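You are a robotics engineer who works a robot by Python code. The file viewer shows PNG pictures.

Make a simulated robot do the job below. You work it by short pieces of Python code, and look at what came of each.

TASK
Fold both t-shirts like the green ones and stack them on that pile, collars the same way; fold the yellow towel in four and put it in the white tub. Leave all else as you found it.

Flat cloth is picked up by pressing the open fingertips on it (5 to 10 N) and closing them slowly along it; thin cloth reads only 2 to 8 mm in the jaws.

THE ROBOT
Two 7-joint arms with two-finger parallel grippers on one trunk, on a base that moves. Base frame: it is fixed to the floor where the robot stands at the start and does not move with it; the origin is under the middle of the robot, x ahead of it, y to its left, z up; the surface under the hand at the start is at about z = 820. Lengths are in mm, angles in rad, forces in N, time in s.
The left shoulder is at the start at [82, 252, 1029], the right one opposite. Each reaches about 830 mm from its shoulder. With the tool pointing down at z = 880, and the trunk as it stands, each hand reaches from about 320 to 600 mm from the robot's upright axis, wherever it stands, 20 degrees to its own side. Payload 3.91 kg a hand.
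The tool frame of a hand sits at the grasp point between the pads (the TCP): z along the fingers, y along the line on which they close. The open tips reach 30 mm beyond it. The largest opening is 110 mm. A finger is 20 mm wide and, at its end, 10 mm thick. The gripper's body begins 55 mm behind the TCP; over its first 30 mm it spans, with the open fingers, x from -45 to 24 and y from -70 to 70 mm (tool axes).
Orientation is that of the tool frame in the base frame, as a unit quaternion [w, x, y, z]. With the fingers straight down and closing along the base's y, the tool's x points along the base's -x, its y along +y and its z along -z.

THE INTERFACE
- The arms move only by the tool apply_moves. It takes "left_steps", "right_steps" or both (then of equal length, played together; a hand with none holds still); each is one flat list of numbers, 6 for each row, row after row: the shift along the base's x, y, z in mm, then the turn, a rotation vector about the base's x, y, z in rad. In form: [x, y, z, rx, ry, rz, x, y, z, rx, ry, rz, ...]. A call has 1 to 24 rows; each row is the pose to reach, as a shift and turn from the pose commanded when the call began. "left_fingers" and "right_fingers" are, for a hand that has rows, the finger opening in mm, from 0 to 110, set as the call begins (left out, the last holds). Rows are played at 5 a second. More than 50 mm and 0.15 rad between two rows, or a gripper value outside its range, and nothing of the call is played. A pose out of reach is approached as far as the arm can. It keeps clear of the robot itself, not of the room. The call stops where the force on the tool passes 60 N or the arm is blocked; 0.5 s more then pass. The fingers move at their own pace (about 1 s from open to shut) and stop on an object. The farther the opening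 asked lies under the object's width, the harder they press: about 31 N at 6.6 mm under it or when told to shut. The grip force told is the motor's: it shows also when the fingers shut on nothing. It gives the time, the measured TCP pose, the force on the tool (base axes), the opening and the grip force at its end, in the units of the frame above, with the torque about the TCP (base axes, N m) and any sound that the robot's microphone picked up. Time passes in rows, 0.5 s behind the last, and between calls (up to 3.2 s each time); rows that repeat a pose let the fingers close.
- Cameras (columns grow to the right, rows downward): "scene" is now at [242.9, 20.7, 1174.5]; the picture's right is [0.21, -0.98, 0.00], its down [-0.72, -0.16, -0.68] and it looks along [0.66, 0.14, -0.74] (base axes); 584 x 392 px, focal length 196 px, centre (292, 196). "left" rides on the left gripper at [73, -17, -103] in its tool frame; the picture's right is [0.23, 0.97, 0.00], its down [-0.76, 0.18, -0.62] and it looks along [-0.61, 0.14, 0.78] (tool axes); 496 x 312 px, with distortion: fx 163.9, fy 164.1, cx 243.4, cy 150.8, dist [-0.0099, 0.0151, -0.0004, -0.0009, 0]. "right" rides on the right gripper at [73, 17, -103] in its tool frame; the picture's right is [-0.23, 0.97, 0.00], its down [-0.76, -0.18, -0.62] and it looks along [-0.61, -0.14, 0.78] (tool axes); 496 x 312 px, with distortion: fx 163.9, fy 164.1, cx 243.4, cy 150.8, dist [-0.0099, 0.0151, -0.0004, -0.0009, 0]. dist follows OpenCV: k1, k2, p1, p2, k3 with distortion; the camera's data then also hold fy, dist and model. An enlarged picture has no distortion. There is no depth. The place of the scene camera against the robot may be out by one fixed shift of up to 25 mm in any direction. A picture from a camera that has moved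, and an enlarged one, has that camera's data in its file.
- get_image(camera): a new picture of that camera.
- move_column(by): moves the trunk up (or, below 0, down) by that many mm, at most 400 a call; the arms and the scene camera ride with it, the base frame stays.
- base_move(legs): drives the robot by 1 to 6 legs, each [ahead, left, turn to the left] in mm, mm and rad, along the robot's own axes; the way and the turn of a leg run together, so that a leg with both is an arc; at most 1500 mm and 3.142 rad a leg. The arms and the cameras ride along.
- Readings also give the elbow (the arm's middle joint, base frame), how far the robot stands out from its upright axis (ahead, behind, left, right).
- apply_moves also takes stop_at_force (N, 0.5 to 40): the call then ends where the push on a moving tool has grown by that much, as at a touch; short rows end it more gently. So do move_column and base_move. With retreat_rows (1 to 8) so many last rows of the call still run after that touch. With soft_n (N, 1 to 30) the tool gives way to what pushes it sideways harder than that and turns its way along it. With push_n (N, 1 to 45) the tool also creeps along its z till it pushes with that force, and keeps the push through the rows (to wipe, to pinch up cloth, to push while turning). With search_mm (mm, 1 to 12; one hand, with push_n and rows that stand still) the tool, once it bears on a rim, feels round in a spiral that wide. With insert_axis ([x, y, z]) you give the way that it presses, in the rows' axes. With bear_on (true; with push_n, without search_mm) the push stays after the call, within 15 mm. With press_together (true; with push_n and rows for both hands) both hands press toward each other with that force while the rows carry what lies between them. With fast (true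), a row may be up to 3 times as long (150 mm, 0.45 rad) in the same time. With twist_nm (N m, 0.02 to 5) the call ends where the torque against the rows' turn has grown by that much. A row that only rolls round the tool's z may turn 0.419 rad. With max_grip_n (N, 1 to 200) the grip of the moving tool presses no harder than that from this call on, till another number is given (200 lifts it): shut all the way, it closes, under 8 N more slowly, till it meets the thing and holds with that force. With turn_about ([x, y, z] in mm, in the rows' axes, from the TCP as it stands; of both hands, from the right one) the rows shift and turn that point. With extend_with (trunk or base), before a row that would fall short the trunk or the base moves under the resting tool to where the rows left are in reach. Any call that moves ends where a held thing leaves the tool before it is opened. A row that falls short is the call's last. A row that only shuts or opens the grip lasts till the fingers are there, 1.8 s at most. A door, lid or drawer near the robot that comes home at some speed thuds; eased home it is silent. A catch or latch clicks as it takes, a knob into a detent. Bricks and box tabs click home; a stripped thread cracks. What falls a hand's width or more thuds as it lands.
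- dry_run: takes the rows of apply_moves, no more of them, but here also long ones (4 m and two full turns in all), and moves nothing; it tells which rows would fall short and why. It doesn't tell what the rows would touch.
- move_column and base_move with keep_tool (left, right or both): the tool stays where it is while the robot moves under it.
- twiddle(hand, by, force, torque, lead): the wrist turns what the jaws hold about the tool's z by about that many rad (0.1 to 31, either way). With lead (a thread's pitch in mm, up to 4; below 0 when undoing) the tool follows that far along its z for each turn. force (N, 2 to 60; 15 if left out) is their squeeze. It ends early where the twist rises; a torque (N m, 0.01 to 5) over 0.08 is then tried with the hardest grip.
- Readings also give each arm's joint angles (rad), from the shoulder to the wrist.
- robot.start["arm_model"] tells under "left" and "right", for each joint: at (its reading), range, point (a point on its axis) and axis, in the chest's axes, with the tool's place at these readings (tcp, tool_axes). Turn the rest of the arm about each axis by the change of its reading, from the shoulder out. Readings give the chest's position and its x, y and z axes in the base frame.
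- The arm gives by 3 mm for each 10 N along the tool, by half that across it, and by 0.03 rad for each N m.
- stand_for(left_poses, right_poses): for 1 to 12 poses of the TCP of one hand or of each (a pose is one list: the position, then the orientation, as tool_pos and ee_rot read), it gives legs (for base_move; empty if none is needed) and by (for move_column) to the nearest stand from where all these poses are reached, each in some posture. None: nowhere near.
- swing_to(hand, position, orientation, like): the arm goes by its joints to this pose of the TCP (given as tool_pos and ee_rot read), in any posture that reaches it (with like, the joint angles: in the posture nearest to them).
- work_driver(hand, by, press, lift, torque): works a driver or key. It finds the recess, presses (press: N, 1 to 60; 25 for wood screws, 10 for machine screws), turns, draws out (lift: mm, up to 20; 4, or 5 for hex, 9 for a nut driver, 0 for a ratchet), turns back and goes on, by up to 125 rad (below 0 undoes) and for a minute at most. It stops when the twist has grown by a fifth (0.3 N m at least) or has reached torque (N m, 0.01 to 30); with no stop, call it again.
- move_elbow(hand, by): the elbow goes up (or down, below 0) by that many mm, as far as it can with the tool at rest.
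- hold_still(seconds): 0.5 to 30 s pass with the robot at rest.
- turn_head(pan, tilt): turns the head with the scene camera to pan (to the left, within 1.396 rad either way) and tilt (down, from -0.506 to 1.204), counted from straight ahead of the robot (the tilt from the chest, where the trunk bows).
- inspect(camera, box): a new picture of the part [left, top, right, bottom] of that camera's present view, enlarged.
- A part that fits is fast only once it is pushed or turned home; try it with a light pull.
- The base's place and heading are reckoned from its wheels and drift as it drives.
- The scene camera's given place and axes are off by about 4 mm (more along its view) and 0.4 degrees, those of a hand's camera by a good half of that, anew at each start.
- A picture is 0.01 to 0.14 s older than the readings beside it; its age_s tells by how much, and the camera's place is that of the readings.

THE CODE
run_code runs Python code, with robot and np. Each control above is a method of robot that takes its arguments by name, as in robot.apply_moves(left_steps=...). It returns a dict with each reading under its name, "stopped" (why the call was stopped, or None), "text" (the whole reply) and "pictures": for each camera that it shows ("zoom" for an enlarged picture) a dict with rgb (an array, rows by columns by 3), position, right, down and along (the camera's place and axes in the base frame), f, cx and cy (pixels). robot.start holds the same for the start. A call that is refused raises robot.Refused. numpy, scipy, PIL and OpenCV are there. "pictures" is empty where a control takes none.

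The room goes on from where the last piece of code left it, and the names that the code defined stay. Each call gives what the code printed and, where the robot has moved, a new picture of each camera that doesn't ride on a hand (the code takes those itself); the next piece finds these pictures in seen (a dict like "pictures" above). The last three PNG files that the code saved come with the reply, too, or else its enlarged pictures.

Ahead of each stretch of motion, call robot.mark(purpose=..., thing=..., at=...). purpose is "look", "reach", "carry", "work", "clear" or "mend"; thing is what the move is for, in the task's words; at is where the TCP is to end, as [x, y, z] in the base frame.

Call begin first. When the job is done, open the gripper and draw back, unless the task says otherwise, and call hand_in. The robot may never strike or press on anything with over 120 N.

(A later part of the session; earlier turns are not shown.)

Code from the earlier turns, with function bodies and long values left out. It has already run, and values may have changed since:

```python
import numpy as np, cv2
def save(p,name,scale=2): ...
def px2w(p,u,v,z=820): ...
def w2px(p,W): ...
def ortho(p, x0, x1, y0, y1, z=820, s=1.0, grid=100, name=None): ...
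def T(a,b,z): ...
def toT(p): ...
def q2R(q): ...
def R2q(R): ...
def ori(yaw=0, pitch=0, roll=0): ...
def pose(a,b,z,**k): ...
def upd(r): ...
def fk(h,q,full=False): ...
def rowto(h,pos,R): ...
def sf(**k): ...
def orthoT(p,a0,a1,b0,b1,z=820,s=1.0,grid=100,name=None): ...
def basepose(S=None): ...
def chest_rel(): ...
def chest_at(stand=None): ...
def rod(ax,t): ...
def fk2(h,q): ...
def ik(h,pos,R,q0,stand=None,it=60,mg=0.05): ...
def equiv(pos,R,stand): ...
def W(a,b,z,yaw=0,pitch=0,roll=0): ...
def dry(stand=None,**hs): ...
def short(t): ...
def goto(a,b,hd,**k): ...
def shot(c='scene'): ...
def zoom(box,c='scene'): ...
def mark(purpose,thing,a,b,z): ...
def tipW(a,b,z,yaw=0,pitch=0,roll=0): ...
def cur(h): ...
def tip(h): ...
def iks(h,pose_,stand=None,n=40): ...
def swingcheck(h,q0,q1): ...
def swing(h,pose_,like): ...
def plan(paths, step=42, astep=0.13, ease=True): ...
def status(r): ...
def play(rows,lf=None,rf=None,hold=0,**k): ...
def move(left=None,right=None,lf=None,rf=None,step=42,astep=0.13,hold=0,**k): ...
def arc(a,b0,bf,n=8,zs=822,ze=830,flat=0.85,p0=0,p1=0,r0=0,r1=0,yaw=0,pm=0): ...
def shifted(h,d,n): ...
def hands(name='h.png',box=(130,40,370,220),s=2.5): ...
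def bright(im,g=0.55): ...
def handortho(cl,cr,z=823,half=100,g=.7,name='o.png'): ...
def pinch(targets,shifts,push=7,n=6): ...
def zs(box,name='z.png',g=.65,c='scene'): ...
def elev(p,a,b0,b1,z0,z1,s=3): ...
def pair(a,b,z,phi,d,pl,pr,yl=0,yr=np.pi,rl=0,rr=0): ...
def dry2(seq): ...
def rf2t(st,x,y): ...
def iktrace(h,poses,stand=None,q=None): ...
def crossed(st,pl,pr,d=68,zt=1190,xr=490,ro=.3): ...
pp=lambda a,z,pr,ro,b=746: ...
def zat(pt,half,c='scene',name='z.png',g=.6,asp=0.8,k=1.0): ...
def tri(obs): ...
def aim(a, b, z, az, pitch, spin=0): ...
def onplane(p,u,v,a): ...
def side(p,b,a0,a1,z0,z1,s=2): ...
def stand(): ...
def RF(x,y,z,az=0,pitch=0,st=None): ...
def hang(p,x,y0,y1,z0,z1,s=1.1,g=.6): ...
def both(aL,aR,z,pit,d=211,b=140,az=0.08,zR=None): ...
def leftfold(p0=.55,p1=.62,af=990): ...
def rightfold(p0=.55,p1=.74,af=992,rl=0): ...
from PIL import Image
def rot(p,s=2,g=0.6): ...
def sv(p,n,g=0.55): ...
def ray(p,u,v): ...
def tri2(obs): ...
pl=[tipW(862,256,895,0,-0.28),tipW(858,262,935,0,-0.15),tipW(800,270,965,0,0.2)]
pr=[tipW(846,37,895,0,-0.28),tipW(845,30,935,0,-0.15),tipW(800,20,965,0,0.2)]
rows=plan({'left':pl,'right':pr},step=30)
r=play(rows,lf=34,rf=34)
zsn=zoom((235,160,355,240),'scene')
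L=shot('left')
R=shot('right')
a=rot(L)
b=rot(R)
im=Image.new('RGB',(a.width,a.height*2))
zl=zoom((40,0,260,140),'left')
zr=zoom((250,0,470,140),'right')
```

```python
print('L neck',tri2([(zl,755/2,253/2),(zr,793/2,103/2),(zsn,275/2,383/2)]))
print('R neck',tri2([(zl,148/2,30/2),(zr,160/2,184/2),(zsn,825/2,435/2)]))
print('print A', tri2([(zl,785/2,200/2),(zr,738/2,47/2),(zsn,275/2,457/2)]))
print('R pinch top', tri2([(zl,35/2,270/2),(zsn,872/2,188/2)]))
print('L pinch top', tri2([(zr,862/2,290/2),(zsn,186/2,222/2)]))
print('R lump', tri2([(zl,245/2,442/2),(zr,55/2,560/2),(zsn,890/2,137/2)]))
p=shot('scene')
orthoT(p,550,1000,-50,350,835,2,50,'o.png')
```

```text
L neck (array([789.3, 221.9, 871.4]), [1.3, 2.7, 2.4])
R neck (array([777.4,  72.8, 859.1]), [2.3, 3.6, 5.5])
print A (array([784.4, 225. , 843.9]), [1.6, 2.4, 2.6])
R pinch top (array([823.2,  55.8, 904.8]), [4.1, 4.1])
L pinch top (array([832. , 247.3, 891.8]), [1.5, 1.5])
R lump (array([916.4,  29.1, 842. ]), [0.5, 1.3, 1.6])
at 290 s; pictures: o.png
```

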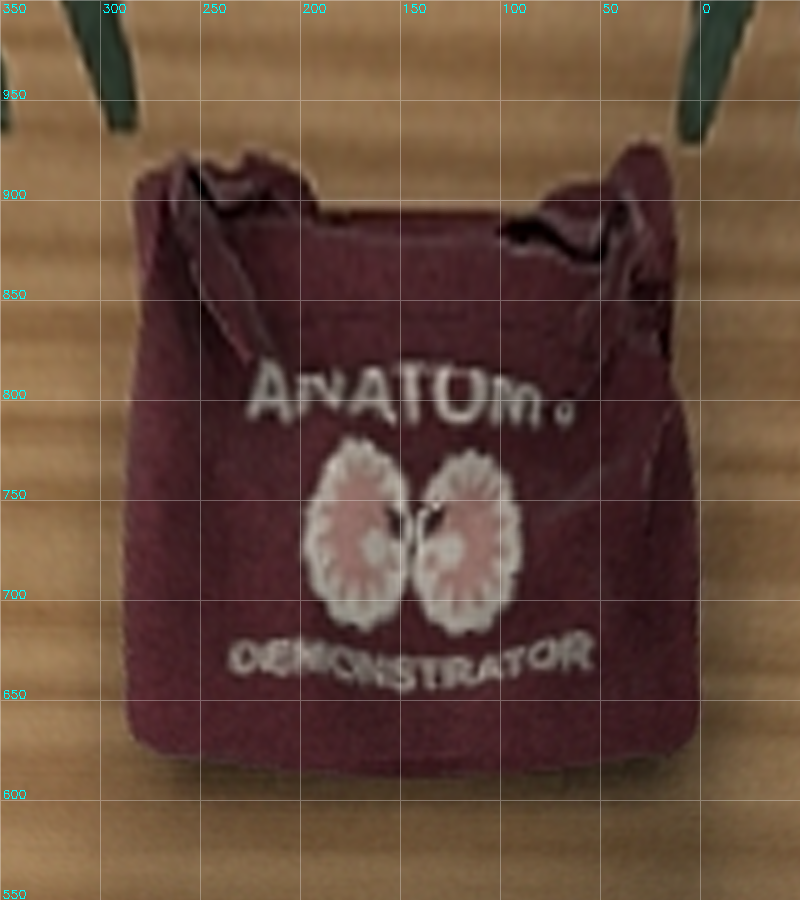

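```python
def onz(p,u,v,z):
    o,d=ray(p,u,v); X=o+d*(z-o[2])/d[2]; return toT(X)
es=[(400,400),(470,395),(540,388),(600,388),(650,395),(700,403),(760,413),(800,432)]
el=[(690,243),(600,228),(500,203),(400,168),(300,130),(240,98),(190,60)]
er=[(700,138),(600,158),(500,185),(400,208),(330,217),(230,213),(190,193)]
for z in (840,850,860,870):
    out=[]
    for p,e in((zsn,es),(zl,el),(zr,er)):
        P=np.array([onz(p,u/2,v/2,z) for u,v in e]); o=np.argsort(P[:,1])
        out.append(np.round(np.interp([90,110,140,170,195],P[o,1],P[o,0])))
    print(z,out)
# print features for the bias
for z in (835,845):
    print(z,np.round(onz(zsn,585/2,462/2,z)),np.round(onz(zl,385/2,75/2,z)),np.round(onz(zr,325/2,130/2,z)))
print(toT(np.array(zsn['position'])),toT(np.array(zl['position'])))
```

```text
840 [array([803., 808., 811., 809., 807.]), array([799., 802., 805., 805., 803.]), array([789., 799., 806., 807., 807.])]
850 [array([795., 799., 803., 800., 799.]), array([793., 797., 800., 801., 799.]), array([787., 796., 802., 803., 803.])]
860 [array([786., 791., 794., 792., 790.]), array([786., 792., 795., 797., 795.]), array([785., 793., 798., 799., 799.])]
870 [array([778., 782., 786., 783., 782.]), array([778., 786., 791., 792., 791.]), array([783., 789., 794., 794., 795.])]
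835 [787. 134. 835.] [782. 116. 835.] [783. 127. 835.]
845 [780. 134. 845.] [778. 122. 845.] [780. 123. 845.]
[ 445.89127993  144.92155597 1273.3       ] [ 701.43189123  253.36120849 1079.9       ]
at 290 s; pictures: none, as the robot has not moved
```

```python
mark('work','red t-shirt collar',805,150,855)
pl=[tipW(770,240,915,0,0.38),tipW(760,220,870,0,0.45),tipW(768,216,853,0,0.45),tipW(788,216,851,0,0.45),tipW(803,216,856,0,0.45),tipW(812,216,868,0,0.45)]
pr=[tipW(765,50,915,0,0.33),tipW(750,72,870,0,0.38,0.1),tipW(752,84,852,0,0.38,0.15),tipW(764,86,847,0,0.38,0.15),tipW(780,86,847,0,0.38,0.15),tipW(796,86,850,0,0.38,0.15)]
for i,b in enumerate([0,-0.1,-0.15,-0.15,-0.15,-0.15]):
    pass
pl=[tipW(770,245,915,0,0.38),tipW(760,224,870,0,0.45,-0.1),tipW(768,217,853,0,0.45,-0.15),tipW(788,217,851,0,0.45,-0.15),tipW(803,217,856,0,0.45,-0.15),tipW(812,217,868,0,0.45,-0.15)]
print(short(dry(None,left=pl,right=pr)))
pl2=[tipW(826,217,890,0,0.42,-0.15),tipW(850,217,905,0,0.36,-0.15),tipW(880,217,903,0,0.3,-0.15),tipW(910,217,888,0,0.28,-0.15),tipW(945,217,868,0,0.28,-0.15)]
pr2=[tipW(815,84,880,0,0.38,0.15),tipW(845,82,903,0,0.36,0.15),tipW(878,80,903,0,0.3,0.15),tipW(910,80,888,0,0.28,0.15),tipW(945,80,868,0,0.28,0.15)]
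print(short(dry(None,left=pl+pl2,right=pr+pr2)))
```

```text
ok
ok
at 290 s; pictures: scene
```

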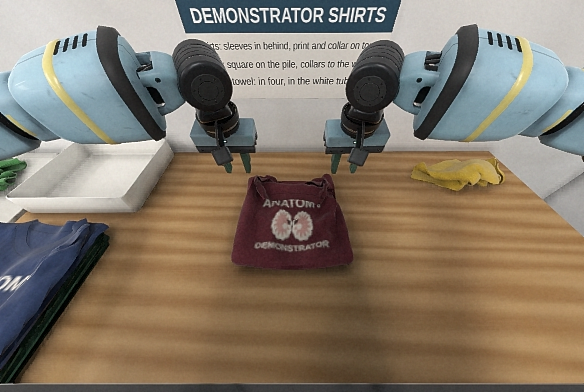

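```python
r=move(left=pl,right=pr,lf=0,rf=0,step=24)
def look2(box=(235,160,355,240),g=0.55):
    global zsn,L,R
    zsn=zoom(box,'scene')
    Image.fromarray((255*(np.asarray(zsn['rgb'])/255.)**g).astype(np.uint8)).resize((1168,784),Image.LANCZOS).save('c.png')
    L=shot('left'); R=shot('right')
    a=rot(L);b=rot(R)
    im=Image.new('RGB',(a.width,a.height)); 
    im.paste(a.crop((248,0,744,624)),(0,0)); im.paste(b.crop((248,0,744,624)),(496,0)); im.save('h.png')
look2()
```

```text
t=292.3  l: tip [811.9 216.8 868.2] F [-0.4  0.1  0.3] gap 0.0 | r: tip [796.1  86.1 850.4] F [0.3 0.1 0.1] gap 0.0 |  left joints allow a turn about the tool's z of: [4.712, -2.618] right joints allow a turn about the tool's z of: [2.618, -4.538]
at 293 s; pictures: scene, c.png, h.png
```

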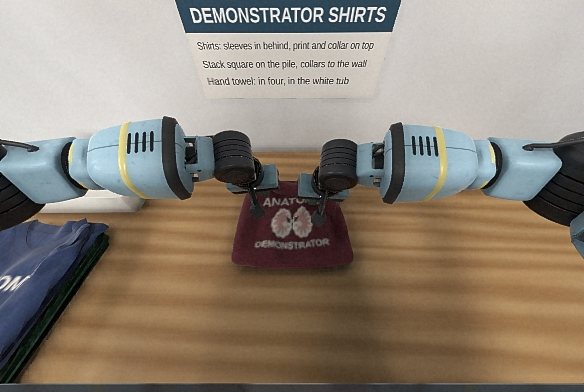

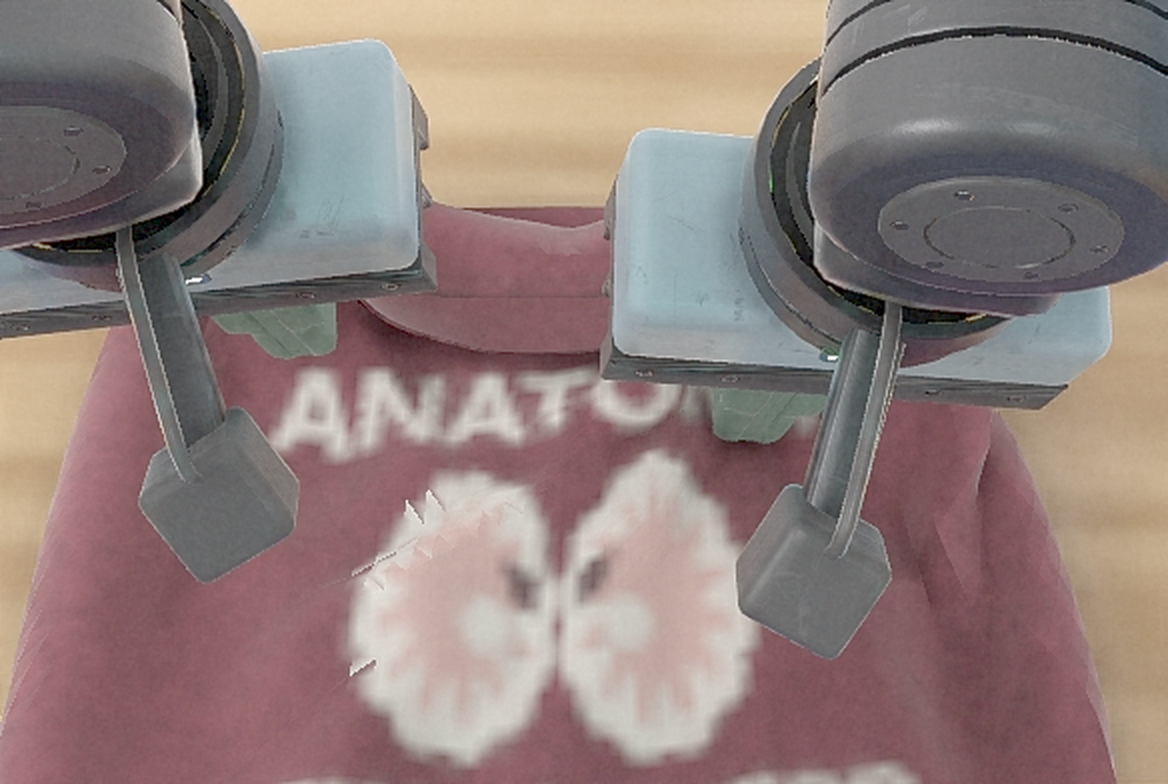

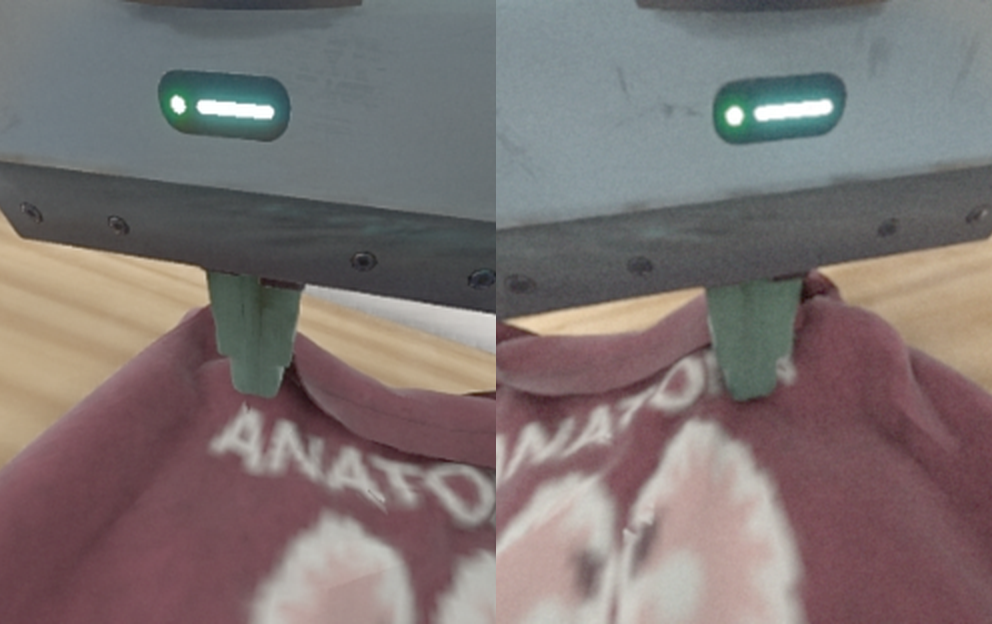

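```python
mark('work','red t-shirt collar',945,150,870)
pl2=[tipW(826,217,886,0,0.42,-0.15),tipW(850,217,898,0,0.36,-0.15),tipW(880,217,897,0,0.3,-0.15),tipW(910,217,885,0,0.28,-0.15),tipW(940,217,870,0,0.28,-0.15),tipW(960,217,866,0,0.28,-0.15)]
pr2=[tipW(815,82,878,0,0.38,0.15),tipW(845,78,897,0,0.36,0.15),tipW(878,76,897,0,0.3,0.15),tipW(910,76,885,0,0.28,0.15),tipW(940,76,870,0,0.28,0.15),tipW(960,76,866,0,0.28,0.15)]
up_l=[tipW(965,230,900,0,0.33,-0.1),tipW(930,270,960,0,0.35,0)]
up_r=[tipW(965,62,900,0,0.33,0.1),tipW(930,20,960,0,0.35,0)]
print(short(dry(None,left=pl2+up_l,right=pr2+up_r)))
r=move(left=pl2[:4],right=pr2[:4],step=20)
look2()
```

```text
ok
t=294.6  l: tip [909.8 216.8 885.1] F [-0.   0.3  0.3] gap 0.0 | r: tip [909.6  76.  885.6] F [0.3 0.  0.3] gap 0.0 |  left joints allow a turn about the tool's z of: [3.84, -2.094] right joints allow a turn about the tool's z of: [2.094, -3.84]
at 295 s; pictures: scene, c.png, h.png
```

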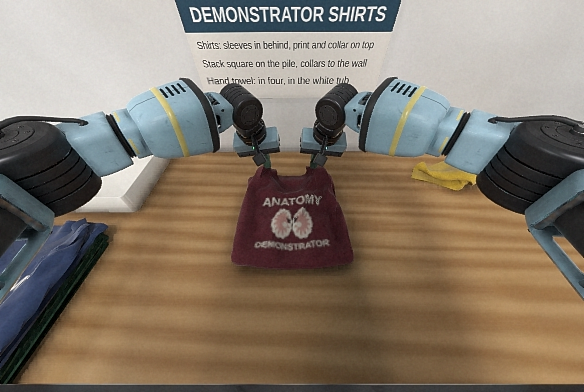

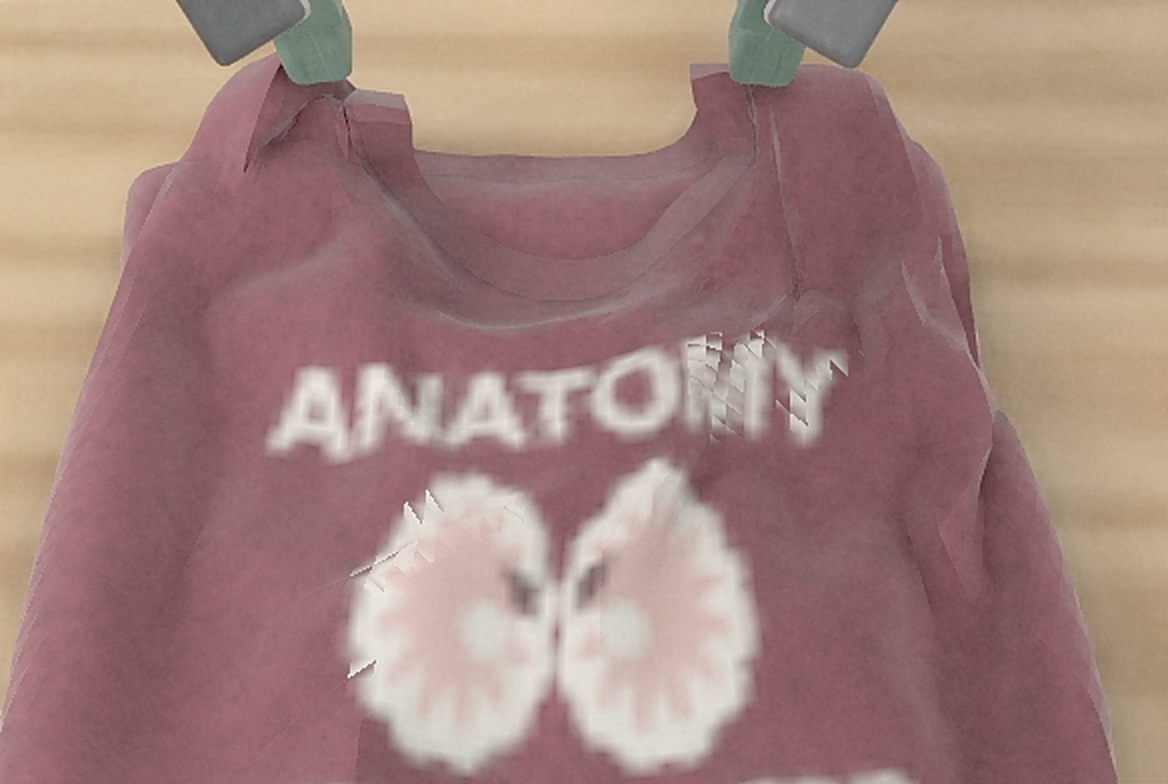

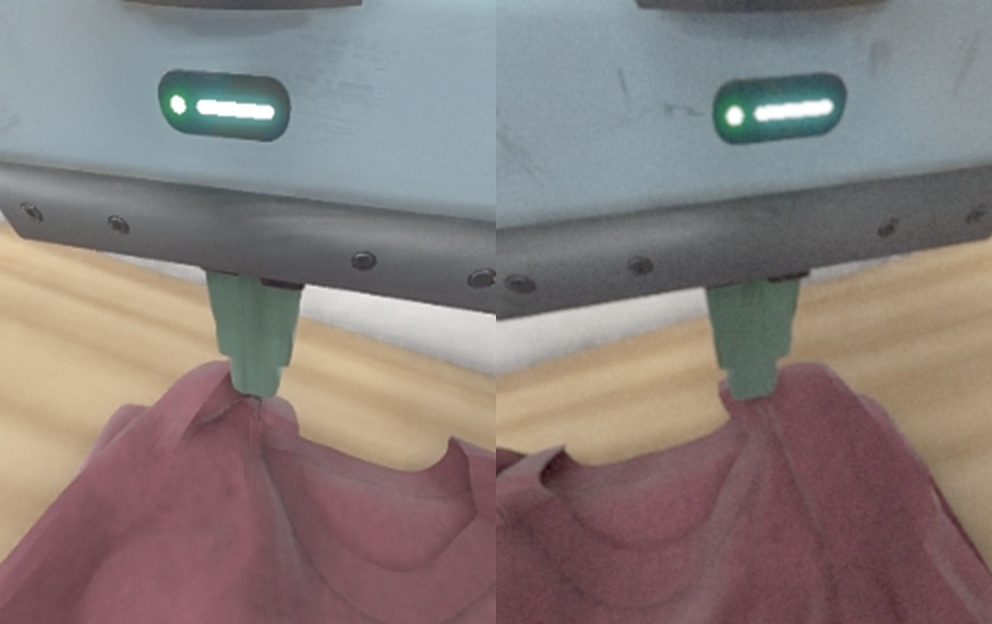

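```python
pl=[tipW(928,217,872,0,0.28,-0.15),tipW(945,217,858,0,0.28,-0.15),tipW(958,222,870,0,0.3,-0.13),tipW(950,245,920,0,0.3,-0.05),tipW(900,285,945,0,0.25,0.05)]
pr=[tipW(928,74,872,0,0.28,0.15),tipW(945,74,858,0,0.28,0.15),tipW(958,70,870,0,0.3,0.13),tipW(950,45,920,0,0.3,0.05),tipW(900,5,945,0,0.25,-0.05)]
print(short(dry(None,left=pl,right=pr)))
r=move(left=pl,right=pr,step=24)
look2((225,145,365,275))
p=shot('scene')
orthoT(p,550,1000,-50,350,835,2,50,'o.png')
```

```text
ok
t=298.0  l: tip [899.5 284.4 943.9] F [0.3 0.2 0.3] gap 0.0 | r: tip [900.7   5.5 944.4] F [ 0.6 -0.   0.2] gap 0.0 |  left joints allow a turn about the tool's z of: [3.84, -2.094] right joints allow a turn about the tool's z of: [2.094, -3.84]
at 298 s; pictures: scene, c.png, h.png, o.png
```

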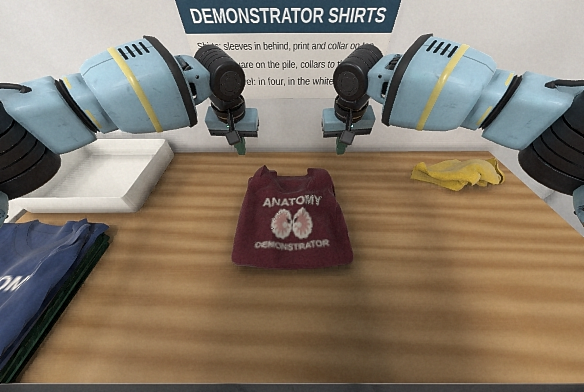

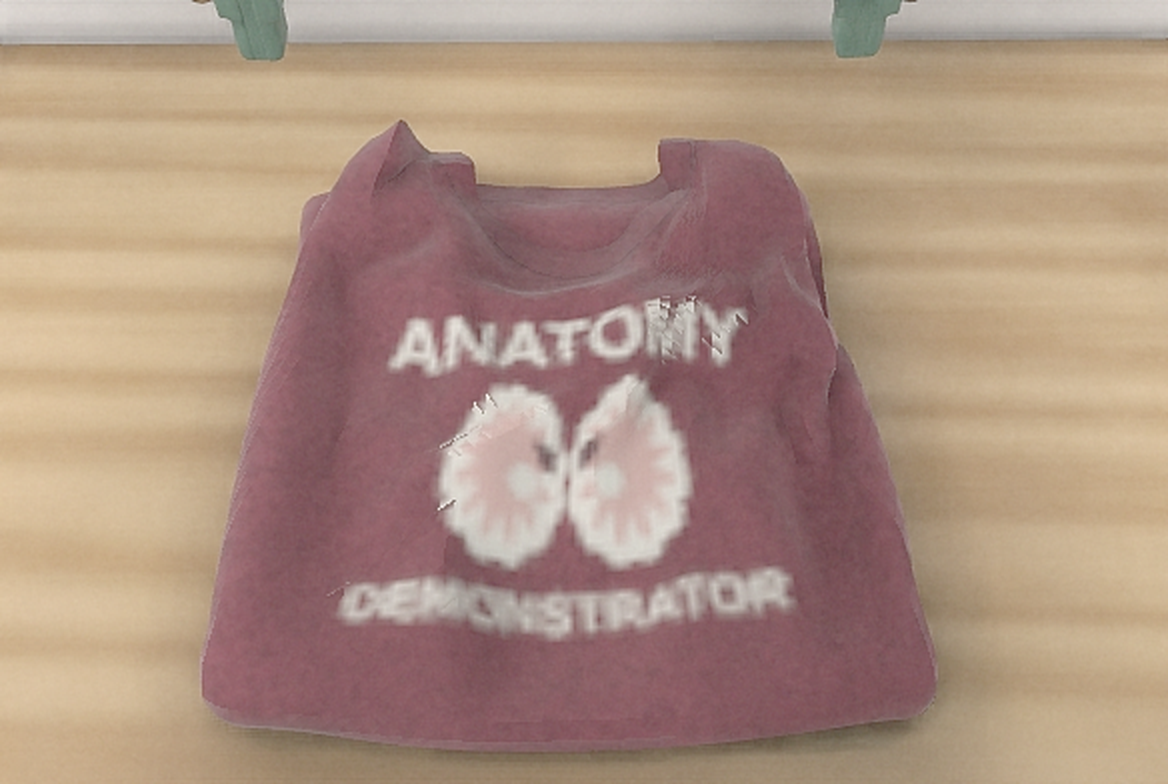

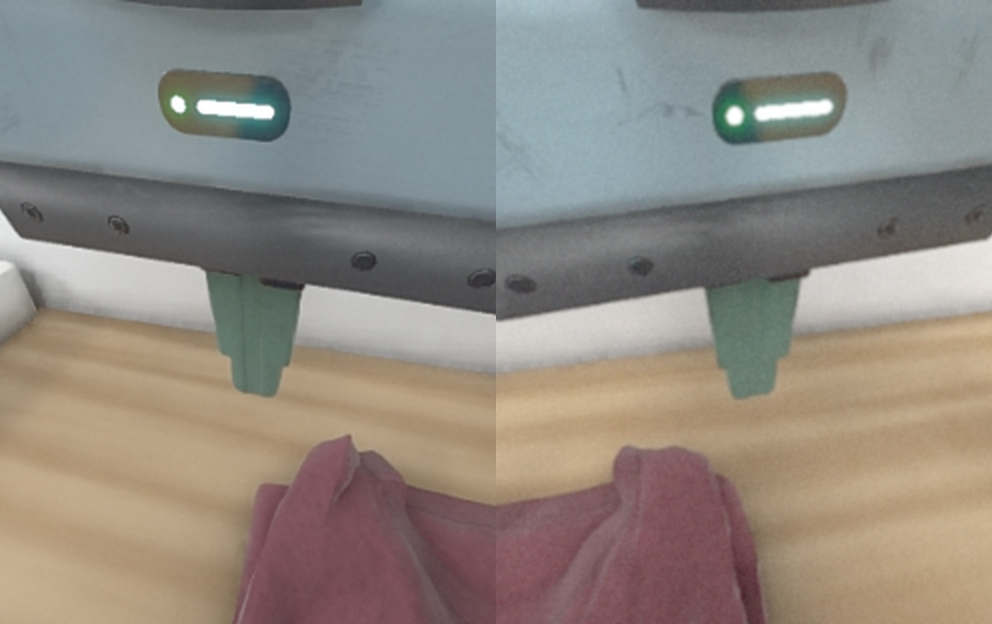

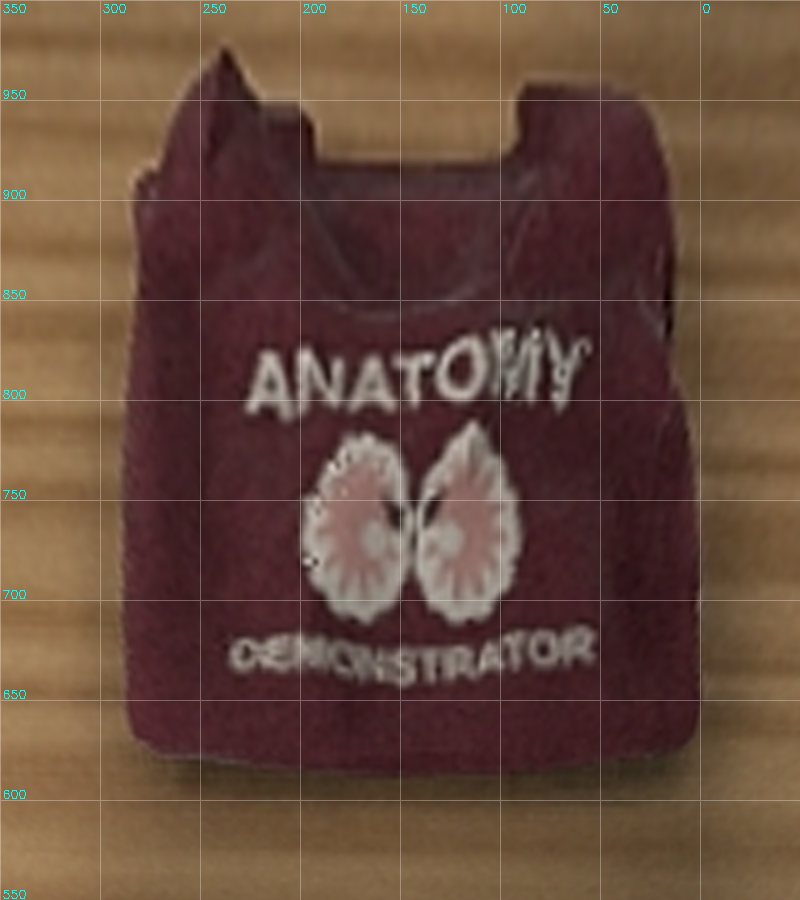

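```python
zl=zoom((60,0,300,150),'left'); zr=zoom((190,0,430,150),'right')
for p,n in((zl,'a.png'),(zr,'b.png')):
    Image.fromarray((255*(np.asarray(p['rgb'])/255.)**0.55).astype(np.uint8)).resize((992,624),Image.LANCZOS).save(n)
```

```text
at 298 s; pictures: a.png, b.png
```

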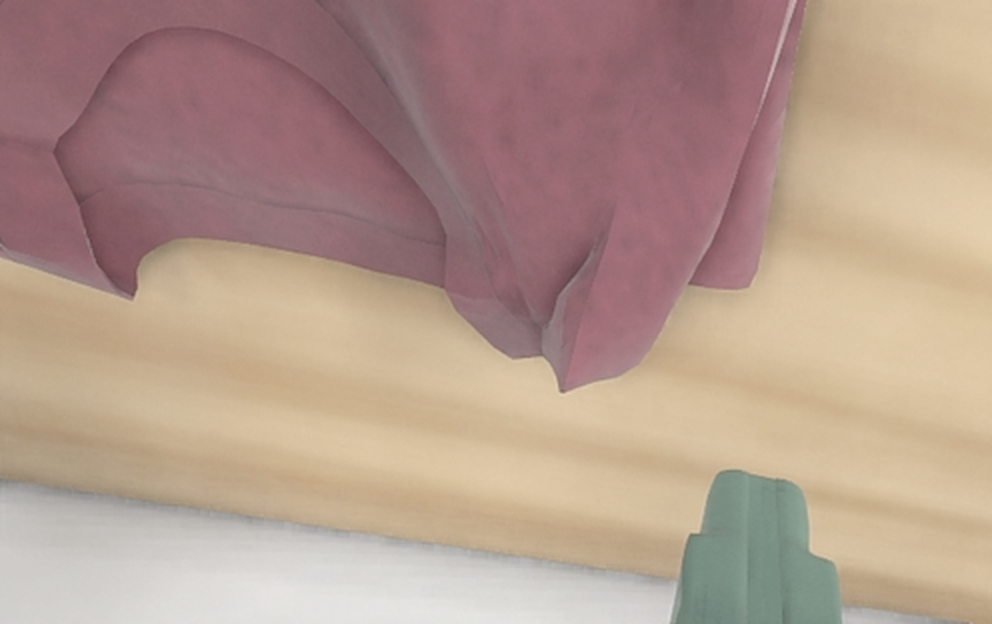

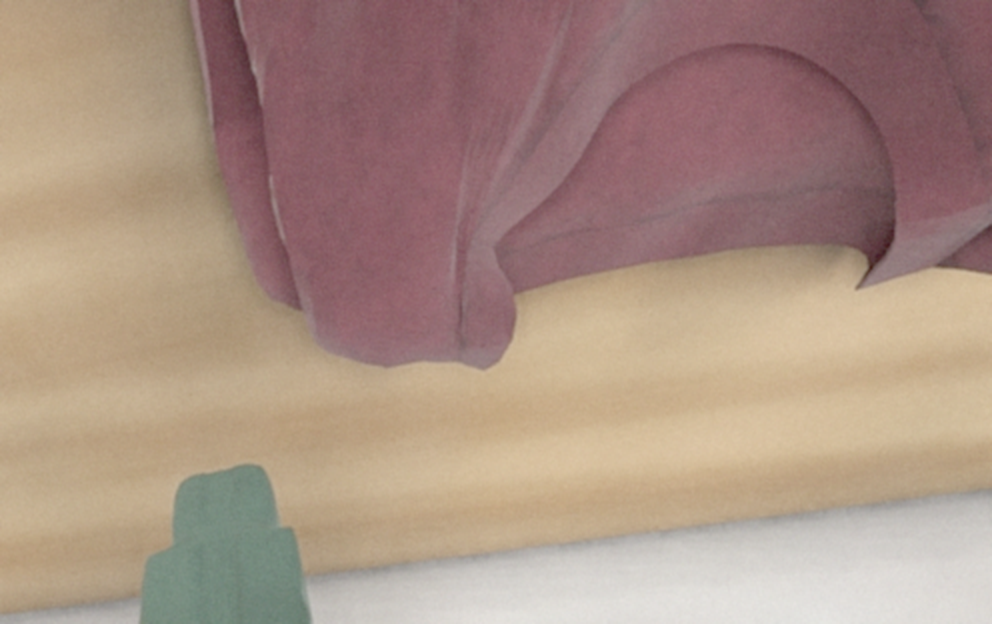

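```python
print('L peak',tri2([(zl,562/2,392/2),(zsn,401/2,121/2)]))
print('L neck',tri2([(zr,858/2,289/2),(zsn,470/2,160/2)]))
print('R neck',tri2([(zl,133/2,299/2),(zsn,660/2,140/2),(zr,487/2,368/2)]))
print('L hem corner',tri2([(zl,755/2,285/2),(zsn,304/2,203/2)]))
print('front neck',tri2([(zl,260/2,45/2),(zr,700/2,50/2),(zsn,570/2,248/2)]))
for z in (825,835,845):
    print(z,'L edge',[np.round(onz(zl,u/2,v/2,z))[:2] for u,v in ((757,280),(778,150),(806,10))],'R edge',[np.round(onz(zr,u/2,v/2,z))[:2] for u,v in ((268,298),(230,210),(210,110),(192,5))])
for z in (850,870):
    print(z,'L top edge',[np.round(onz(zl,u/2,v/2,z))[:2] for u,v in ((640,365),(690,285),(740,170),(790,10))],'R top edge',[np.round(onz(zr,u/2,v/2,z))[:2] for u,v in ((315,340),(285,240),(265,110),(238,5))])
```

```text
L peak (array([934. , 229.2, 867.1]), [0.1, 0.1])
L neck (array([942.1, 196.6, 839.4]), [5.6, 5.6])
R neck (array([950.9,  89.1, 838.8]), [0.4, 0.4, 0.6])
L hem corner (array([903.6, 282.8, 836.1]), [1.3, 1.3])
front neck (array([877.8, 141.5, 824. ]), [2.8, 0.8, 3.2])
825 L edge [array([907., 285.]), array([869., 283.]), array([838., 283.])] R edge [array([917.,  18.]), array([887.,  11.]), array([861.,  11.]), array([838.,  12.])]
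835 L edge [array([902., 284.]), array([866., 282.]), array([836., 282.])] R edge [array([912.,  19.]), array([883.,  12.]), array([858.,  12.]), array([837.,  13.])]
845 L edge [array([897., 283.]), array([863., 281.]), array([834., 281.])] R edge [array([907.,  19.]), array([879.,  13.]), array([855.,  13.]), array([835.,  14.])]
850 L top edge [array([930., 251.]), array([901., 264.]), array([868., 272.]), array([834., 277.])] R top edge [array([921.,  32.]), array([889.,  27.]), array([857.,  27.]), array([836.,  24.])]
870 L top edge [array([917., 252.]), array([890., 264.]), array([861., 271.]), array([830., 275.])] R top edge [array([909.,  31.]), array([880.,  27.]), array([851.,  27.]), array([832.,  24.])]
at 298 s; pictures: none, as the robot has not moved
```

```python
import dis
dis.dis(pinch)
```

```text
JUMP_BACKWARD           10 (to L2)
        L3:     END_FOR
                POP_TOP
        L4:     SWAP                     3
                STORE_FAST               5 (t)
                STORE_FAST               4 (h)
                CALL                     1
                STORE_FAST               6 (rows)

   4            LOAD_GLOBAL              5 (play + NULL)
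                LOAD_FAST_LOAD_FAST     99 (rows, n)
                LOAD_DEREF               2 (push)
                LOAD_CONST               1 (('hold', 'push_n'))
                CALL_KW                  3
                STORE_FAST               7 (r)

   5            LOAD_GLOBAL              7 (range + NULL)
                LOAD_CONST               2 (2)
                CALL                     1
                GET_ITER
        L5:     FOR_ITER                69 (to L11)
                STORE_FAST               8 (k)

   6            LOAD_GLOBAL              9 (all + NULL)
                LOAD_FAST                2 (push)
                BUILD_TUPLE              1
                LOAD_CONST               3 (<code object <genexpr> at 0x7ffa000b3330, file "code39", line 6>)
                MAKE_FUNCTION
                SET_FUNCTION_ATTRIBUTE   8 (closure)
                LOAD_FAST                0 (targets)
                GET_ITER
                CALL                     0
                CALL                     1
                TO_BOOL
                POP_JUMP_IF_FALSE        2 (to L6)
                POP_TOP
                JUMP_FORWARD            42 (to L12)

   7    L6:     LOAD_GLOBAL              5 (play + NULL)
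                LOAD_FAST                0 (targets)
                GET_ITER
                LOAD_FAST_AND_CLEAR      4 (h)
                SWAP                     2
        L7:     BUILD_MAP                0
                SWAP                     2
                GET_ITER
        L8:     FOR_ITER                15 (to L9)
                STORE_FAST_LOAD_FAST    68 (h, h)
                LOAD_GLOBAL             11 (cur + NULL)
                LOAD_FAST                4 (h)
                CALL                     1
                BUILD_LIST               1
                MAP_ADD                  2
                JUMP_BACKWARD           17 (to L8)
        L9:     END_FOR
                POP_TOP
       L10:     SWAP                     2
                STORE_FAST               4 (h)
                LOAD_CONST               4 (4)
                LOAD_DEREF               2 (push)
                LOAD_CONST               1 (('hold', 'push_n'))
                CALL_KW                  3
                STORE_FAST               7 (r)
                JUMP_BACKWARD           71 (to L5)

   5   L11:     END_FOR
                POP_TOP

   8   L12:     LOAD_FAST                0 (targets)
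                GET_ITER
                LOAD_FAST_AND_CLEAR      4 (h)
                SWAP                     2
       L13:     BUILD_MAP                0
                SWAP                     2
                GET_ITER
       L14:     FOR_ITER                13 (to L17)
                STORE_FAST_LOAD_FAST    68 (h, h)
                LOAD_CONST               5 ('left')
                COMPARE_OP              88 (bool(==))
                POP_JUMP_IF_FALSE        2 (to L15)
                LOAD_CONST               6 ('lf')
                JUMP_FORWARD             1 (to L16)
       L15:     LOAD_CONST               7 ('rf')
       L16:     LOAD_CONST               8 (0)
                MAP_ADD                  2
                JUMP_BACKWARD           15 (to L14)
       L17:     END_FOR
                POP_TOP
       L18:     STORE_FAST               9 (kw)
                STORE_FAST               4 (h)

   9            LOAD_GLOBAL              5 (play + NULL)
                LOAD_FAST                0 (targets)
                GET_ITER
                LOAD_FAST_AND_CLEAR      4 (h)
                SWAP                     2
       L19:     BUILD_MAP                0
                SWAP                     2
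                GET_ITER
       L20:     FOR_ITER                18 (to L21)
                STORE_FAST_LOAD_FAST    68 (h, h)
                LOAD_GLOBAL             13 (shifted + NULL)
                LOAD_FAST_LOAD_FAST     65 (h, shifts)
                LOAD_FAST                4 (h)
                BINARY_SUBSCR
                LOAD_CONST               4 (4)
                CALL                     3
                MAP_ADD                  2
                JUMP_BACKWARD           20 (to L20)
       L21:     END_FOR
                POP_TOP
       L22:     SWAP                     2
                STORE_FAST               4 (h)
                BUILD_TUPLE              1
                LOAD_CONST               9 (3)
                LOAD_DEREF               2 (push)
                LOAD_CONST              10 (30)
                LOAD_CONST              11 (('hold', 'push_n', 'max_grip_n'))
                BUILD_CONST_KEY_MAP      3
                LOAD_FAST                9 (kw)
                DICT_MERGE               1
                CALL_FUNCTION_EX         1
                RETURN_VALUE

  --   L23:     SWAP                     2
                POP_TOP

   3            SWAP                     3
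                STORE_FAST               5 (t)
                STORE_FAST               4 (h)
                RERAISE                  0

  --   L24:     SWAP                     2
                POP_TOP

   7            SWAP                     2
                STORE_FAST               4 (h)
                RERAISE                  0

  --   L25:     SWAP                     2
                POP_TOP

   8            SWAP                     2
                STORE_FAST               4 (h)
                RERAISE                  0

  --   L26:     SWAP                     2
                POP_TOP

   9            SWAP                     2
                STORE_FAST               4 (h)
                RERAISE                  0
ExceptionTable:
  L1 to L4 -> L23 [5]
  L7 to L10 -> L24 [5]
  L13 to L18 -> L25 [2]
  L19 to L22 -> L26 [4]

Disassembly of <code object <genexpr> at 0x7ffa000b3330, file "code39", line 6>:
  --           COPY_FREE_VARS           1

   6           RETURN_GENERATOR
               POP_TOP
       L1:     RESUME                   0
               LOAD_FAST                0 (.0)
               GET_ITER
       L2:     FOR_ITER                73 (to L3)
               STORE_FAST               1 (h)
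               LOAD_GLOBAL              0 (np)
               LOAD_ATTR                3 (dot + NULL|self)
               LOAD_GLOBAL              4 (S)
               LOAD_FAST                1 (h)
               LOAD_CONST               0 ('_ft_force')
               BINARY_OP                0 (+)
               BINARY_SUBSCR
               LOAD_GLOBAL              7 (cur + NULL)
               LOAD_FAST                1 (h)
               CALL                     1
               LOAD_CONST               1 (1)
               BINARY_SUBSCR
               LOAD_ATTR                9 (apply + NULL|self)
               BUILD_LIST               0
               LOAD_CONST               2 ((0, 0, 1))
               LIST_EXTEND              1
               CALL                     1
               UNARY_NEGATIVE
               CALL                     2
               LOAD_DEREF               2 (push)
               LOAD_CONST               3 (0.6)
               BINARY_OP                5 (*)
               COMPARE_OP             132 (>)
               YIELD_VALUE              0
               RESUME                   5
               POP_TOP
               JUMP_BACKWARD           75 (to L2)
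       L3:     END_FOR
               POP_TOP
               RETURN_CONST             4 (None)

  --   L4:     CALL_INTRINSIC_1         3 (INTRINSIC_STOPITERATION_ERROR)
               RERAISE                  1
ExceptionTable:
  L1 to L4 -> L4 [0] lasti
at 298 s; pictures: none, as the robot has not moved
```

```python
mark('reach','red t-shirt',862,147,830)
pl=[tipW(872,268,900,0,0.25,-0.08),tipW(862,260,868,0,0.25,-0.16),tipW(862,260,842,0,0.25,-0.16)]
pr=[tipW(872,26,900,0,0.25,0.08),tipW(862,34,868,0,0.25,0.16),tipW(862,34,842,0,0.25,0.16)]
print(short(dry(None,left=pl,right=pr)))
rows=plan({'left':pl,'right':pr},step=24)
r=play(rows,lf=62,rf=62)
hands('h.png')
```

```text
ok
t=299.6  l: tip [861.8 260.2 842.2] F [-0.   0.3  0.4] gap 62.4 | r: tip [861.8  33.3 841.5] F [ 0.4 -0.2  0.5] gap 62.4 |  left joints allow a turn about the tool's z of: [4.014, -1.92] right joints allow a turn about the tool's z of: [1.92, -4.014]
at 300 s; pictures: scene, h.png
```

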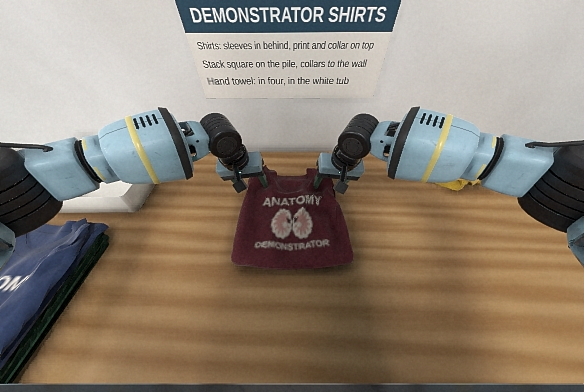

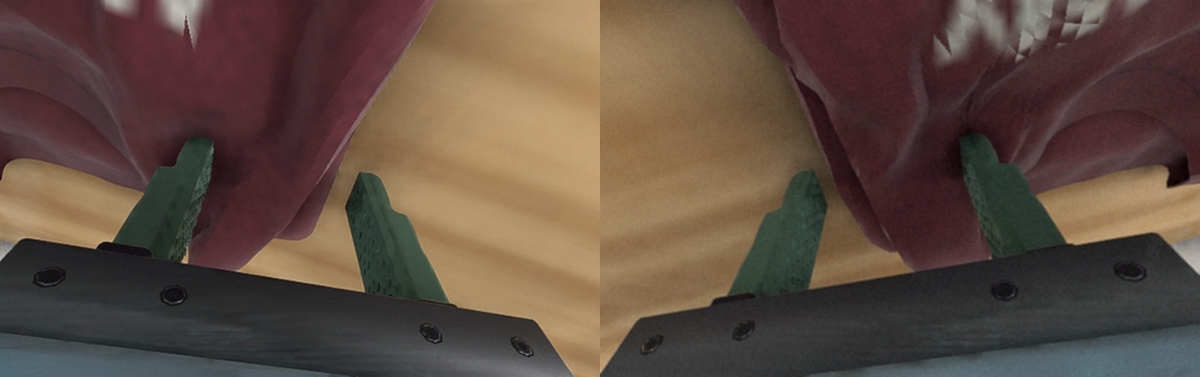

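```python
pinch({'left':tipW(862,260,834,0,0.25,-0.16),'right':tipW(862,34,834,0,0.25,0.16)},{'left':(0,-23,-2),'right':(0,23,-2)},push=9)
hands('h.png')
```

```text
t=301.6  l: tip [863.5 258.2 826.3] F [-3.3  1.4  7.5] gap 62.4 | r: tip [863.6  35.8 827. ] F [-1.6 -2.6  9.5] gap 62.4 |  left joints allow a turn about the tool's z of: [4.014, -2.094] right joints allow a turn about the tool's z of: [2.094, -4.014]
t=303.5  l: tip [864.6 236.2 828.1] F [0.4 2.7 9.2] gap 9.6 | r: tip [864.7  58.4 828.2] F [-0.2 -2.2 10.2] gap 8.8 |  left joints allow a turn about the tool's z of: [4.014, -1.92] right joints allow a turn about the tool's z of: [1.92, -4.014]
at 304 s; pictures: scene, h.png
```

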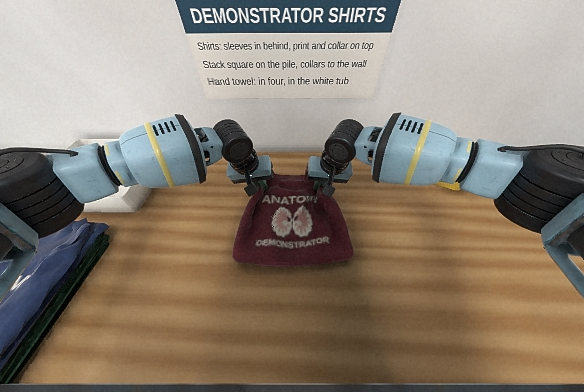

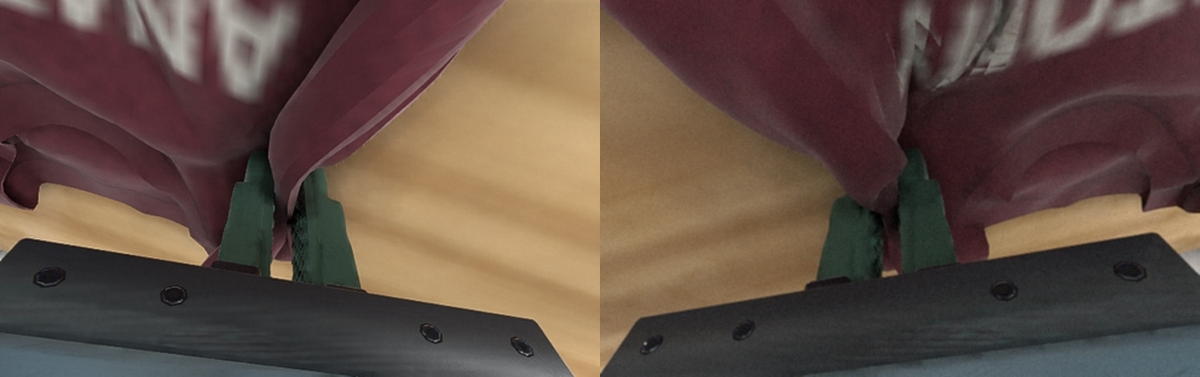

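```python
mark('carry','red t-shirt',720,147,1190)
def pr2_(a,z,pit,d=190,b=147,ro=0.16):
    return tipW(a,b+d/2,z,0,pit,-ro),tipW(a,b-d/2,z,0,pit,ro)
P=[pr2_(862,860,0.28,182),pr2_(848,920,0.42,190)]
P2=[pr2_(815,1000,0.65,192),pr2_(765,1080,0.85,192,ro=0.18),pr2_(725,1140,1.0,192,ro=0.2),pr2_(720,1200,1.05,192,ro=0.2)]
print(short(dry(None,left=[p[0] for p in P+P2],right=[p[1] for p in P+P2])))
r=move(left=[p[0] for p in P],right=[p[1] for p in P],step=30)
look2((225,145,365,275))
```

```text
ok
t=305.8  l: tip [847.5 241.6 915.6] F [-0.2  0.  -0.5] gap 9.2 | r: tip [846.7  52.7 914.2] F [ 0.3  0.2 -0.2] gap 8.4 |  left joints allow a turn about the tool's z of: [4.189, -2.793] right joints allow a turn about the tool's z of: [2.793, -4.189]
at 307 s; pictures: scene, c.png, h.png
```

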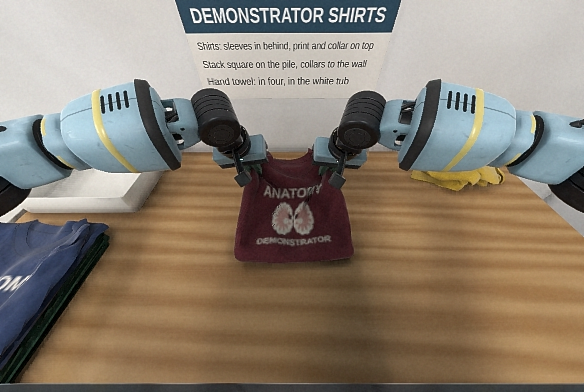

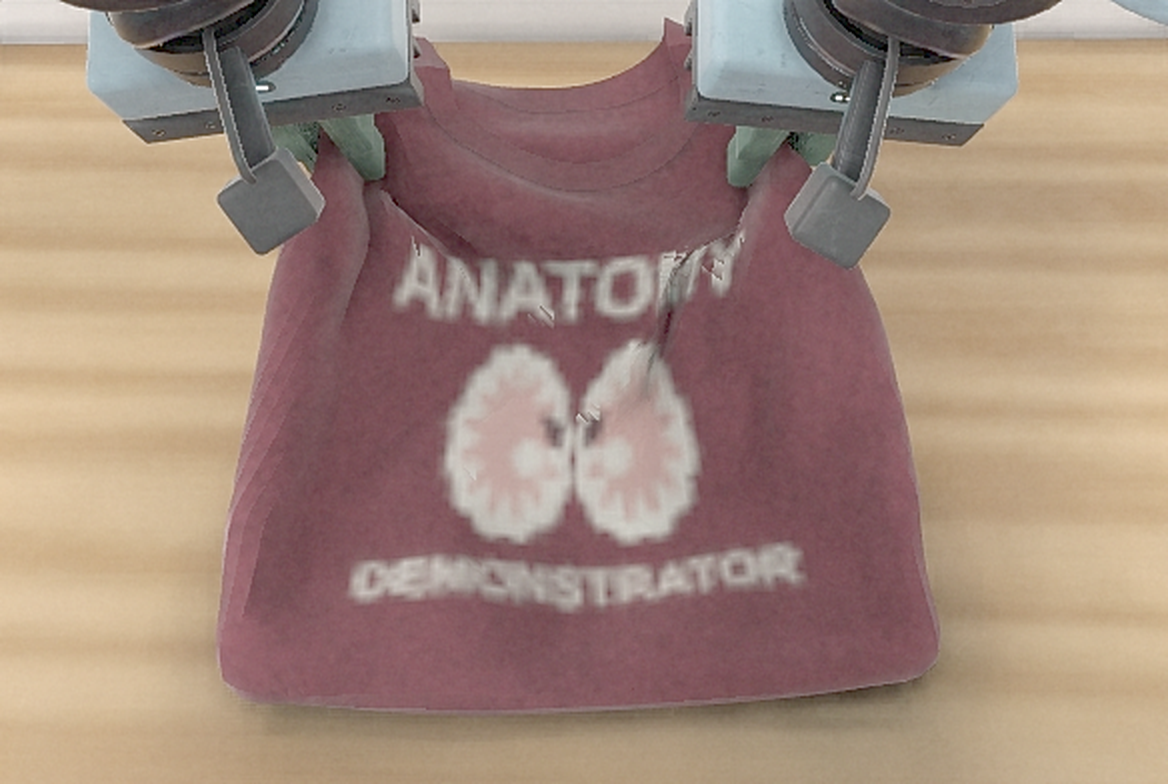

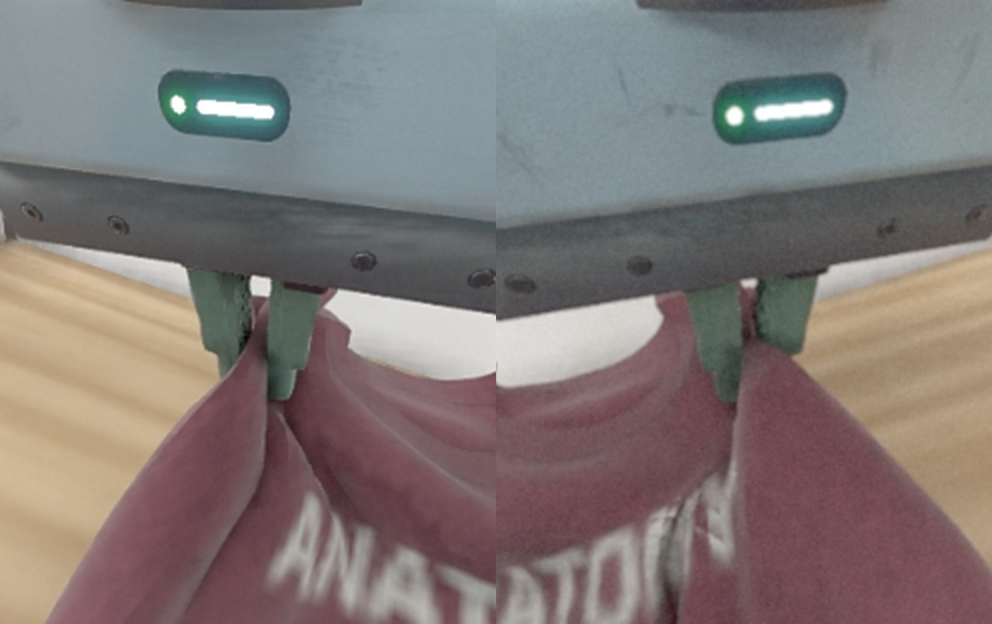

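```python
P2=[pr2_(815,1000,0.6,194),pr2_(770,1080,0.78,196,ro=0.18),pr2_(735,1140,0.9,196,ro=0.2),pr2_(730,1200,0.92,196,ro=0.2)]
print(short(dry(None,left=[p[0] for p in P2],right=[p[1] for p in P2])))
st=(-45,750,0)
Q=[pr2_(450,1200,0.92,196,750,0.2),pr2_(432,1150,0.9,196,750,0.2),pr2_(432,1110,0.85,196,750,0.2),pr2_(530,1020,0.6,194,750,0.18),pr2_(625,915,0.3,192,750,0.16),pr2_(636,890,0.25,192,750,0.16)]
print(short(dry(st,left=[p[0] for p in Q],right=[p[1] for p in Q])))
```

```text
ok
ok
at 309 s; pictures: scene
```

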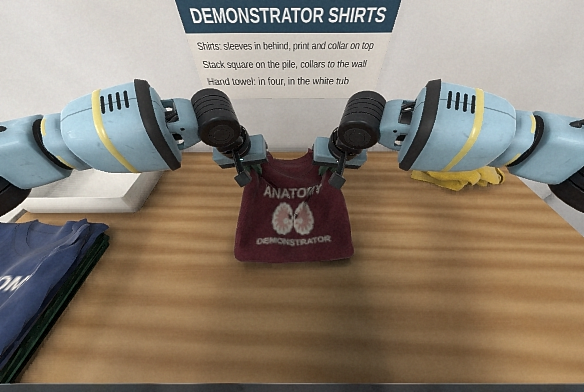

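```python
r=move(left=[p[0] for p in P2],right=[p[1] for p in P2],step=40)
look2((160,40,430,300))
```

```text
t=310.6  l: tip [ 730.3  244.7 1200.3] F [-0.7 -0.2 -0.6] gap 9.2 | r: tip [ 729.6   48.9 1200.2] F [ 0.5  0.6 -0.4] gap 8.4 |  left joints allow a turn about the tool's z of: [4.712, -1.571] right joints allow a turn about the tool's z of: [1.396, -4.712]
at 311 s; pictures: scene, c.png, h.png
```

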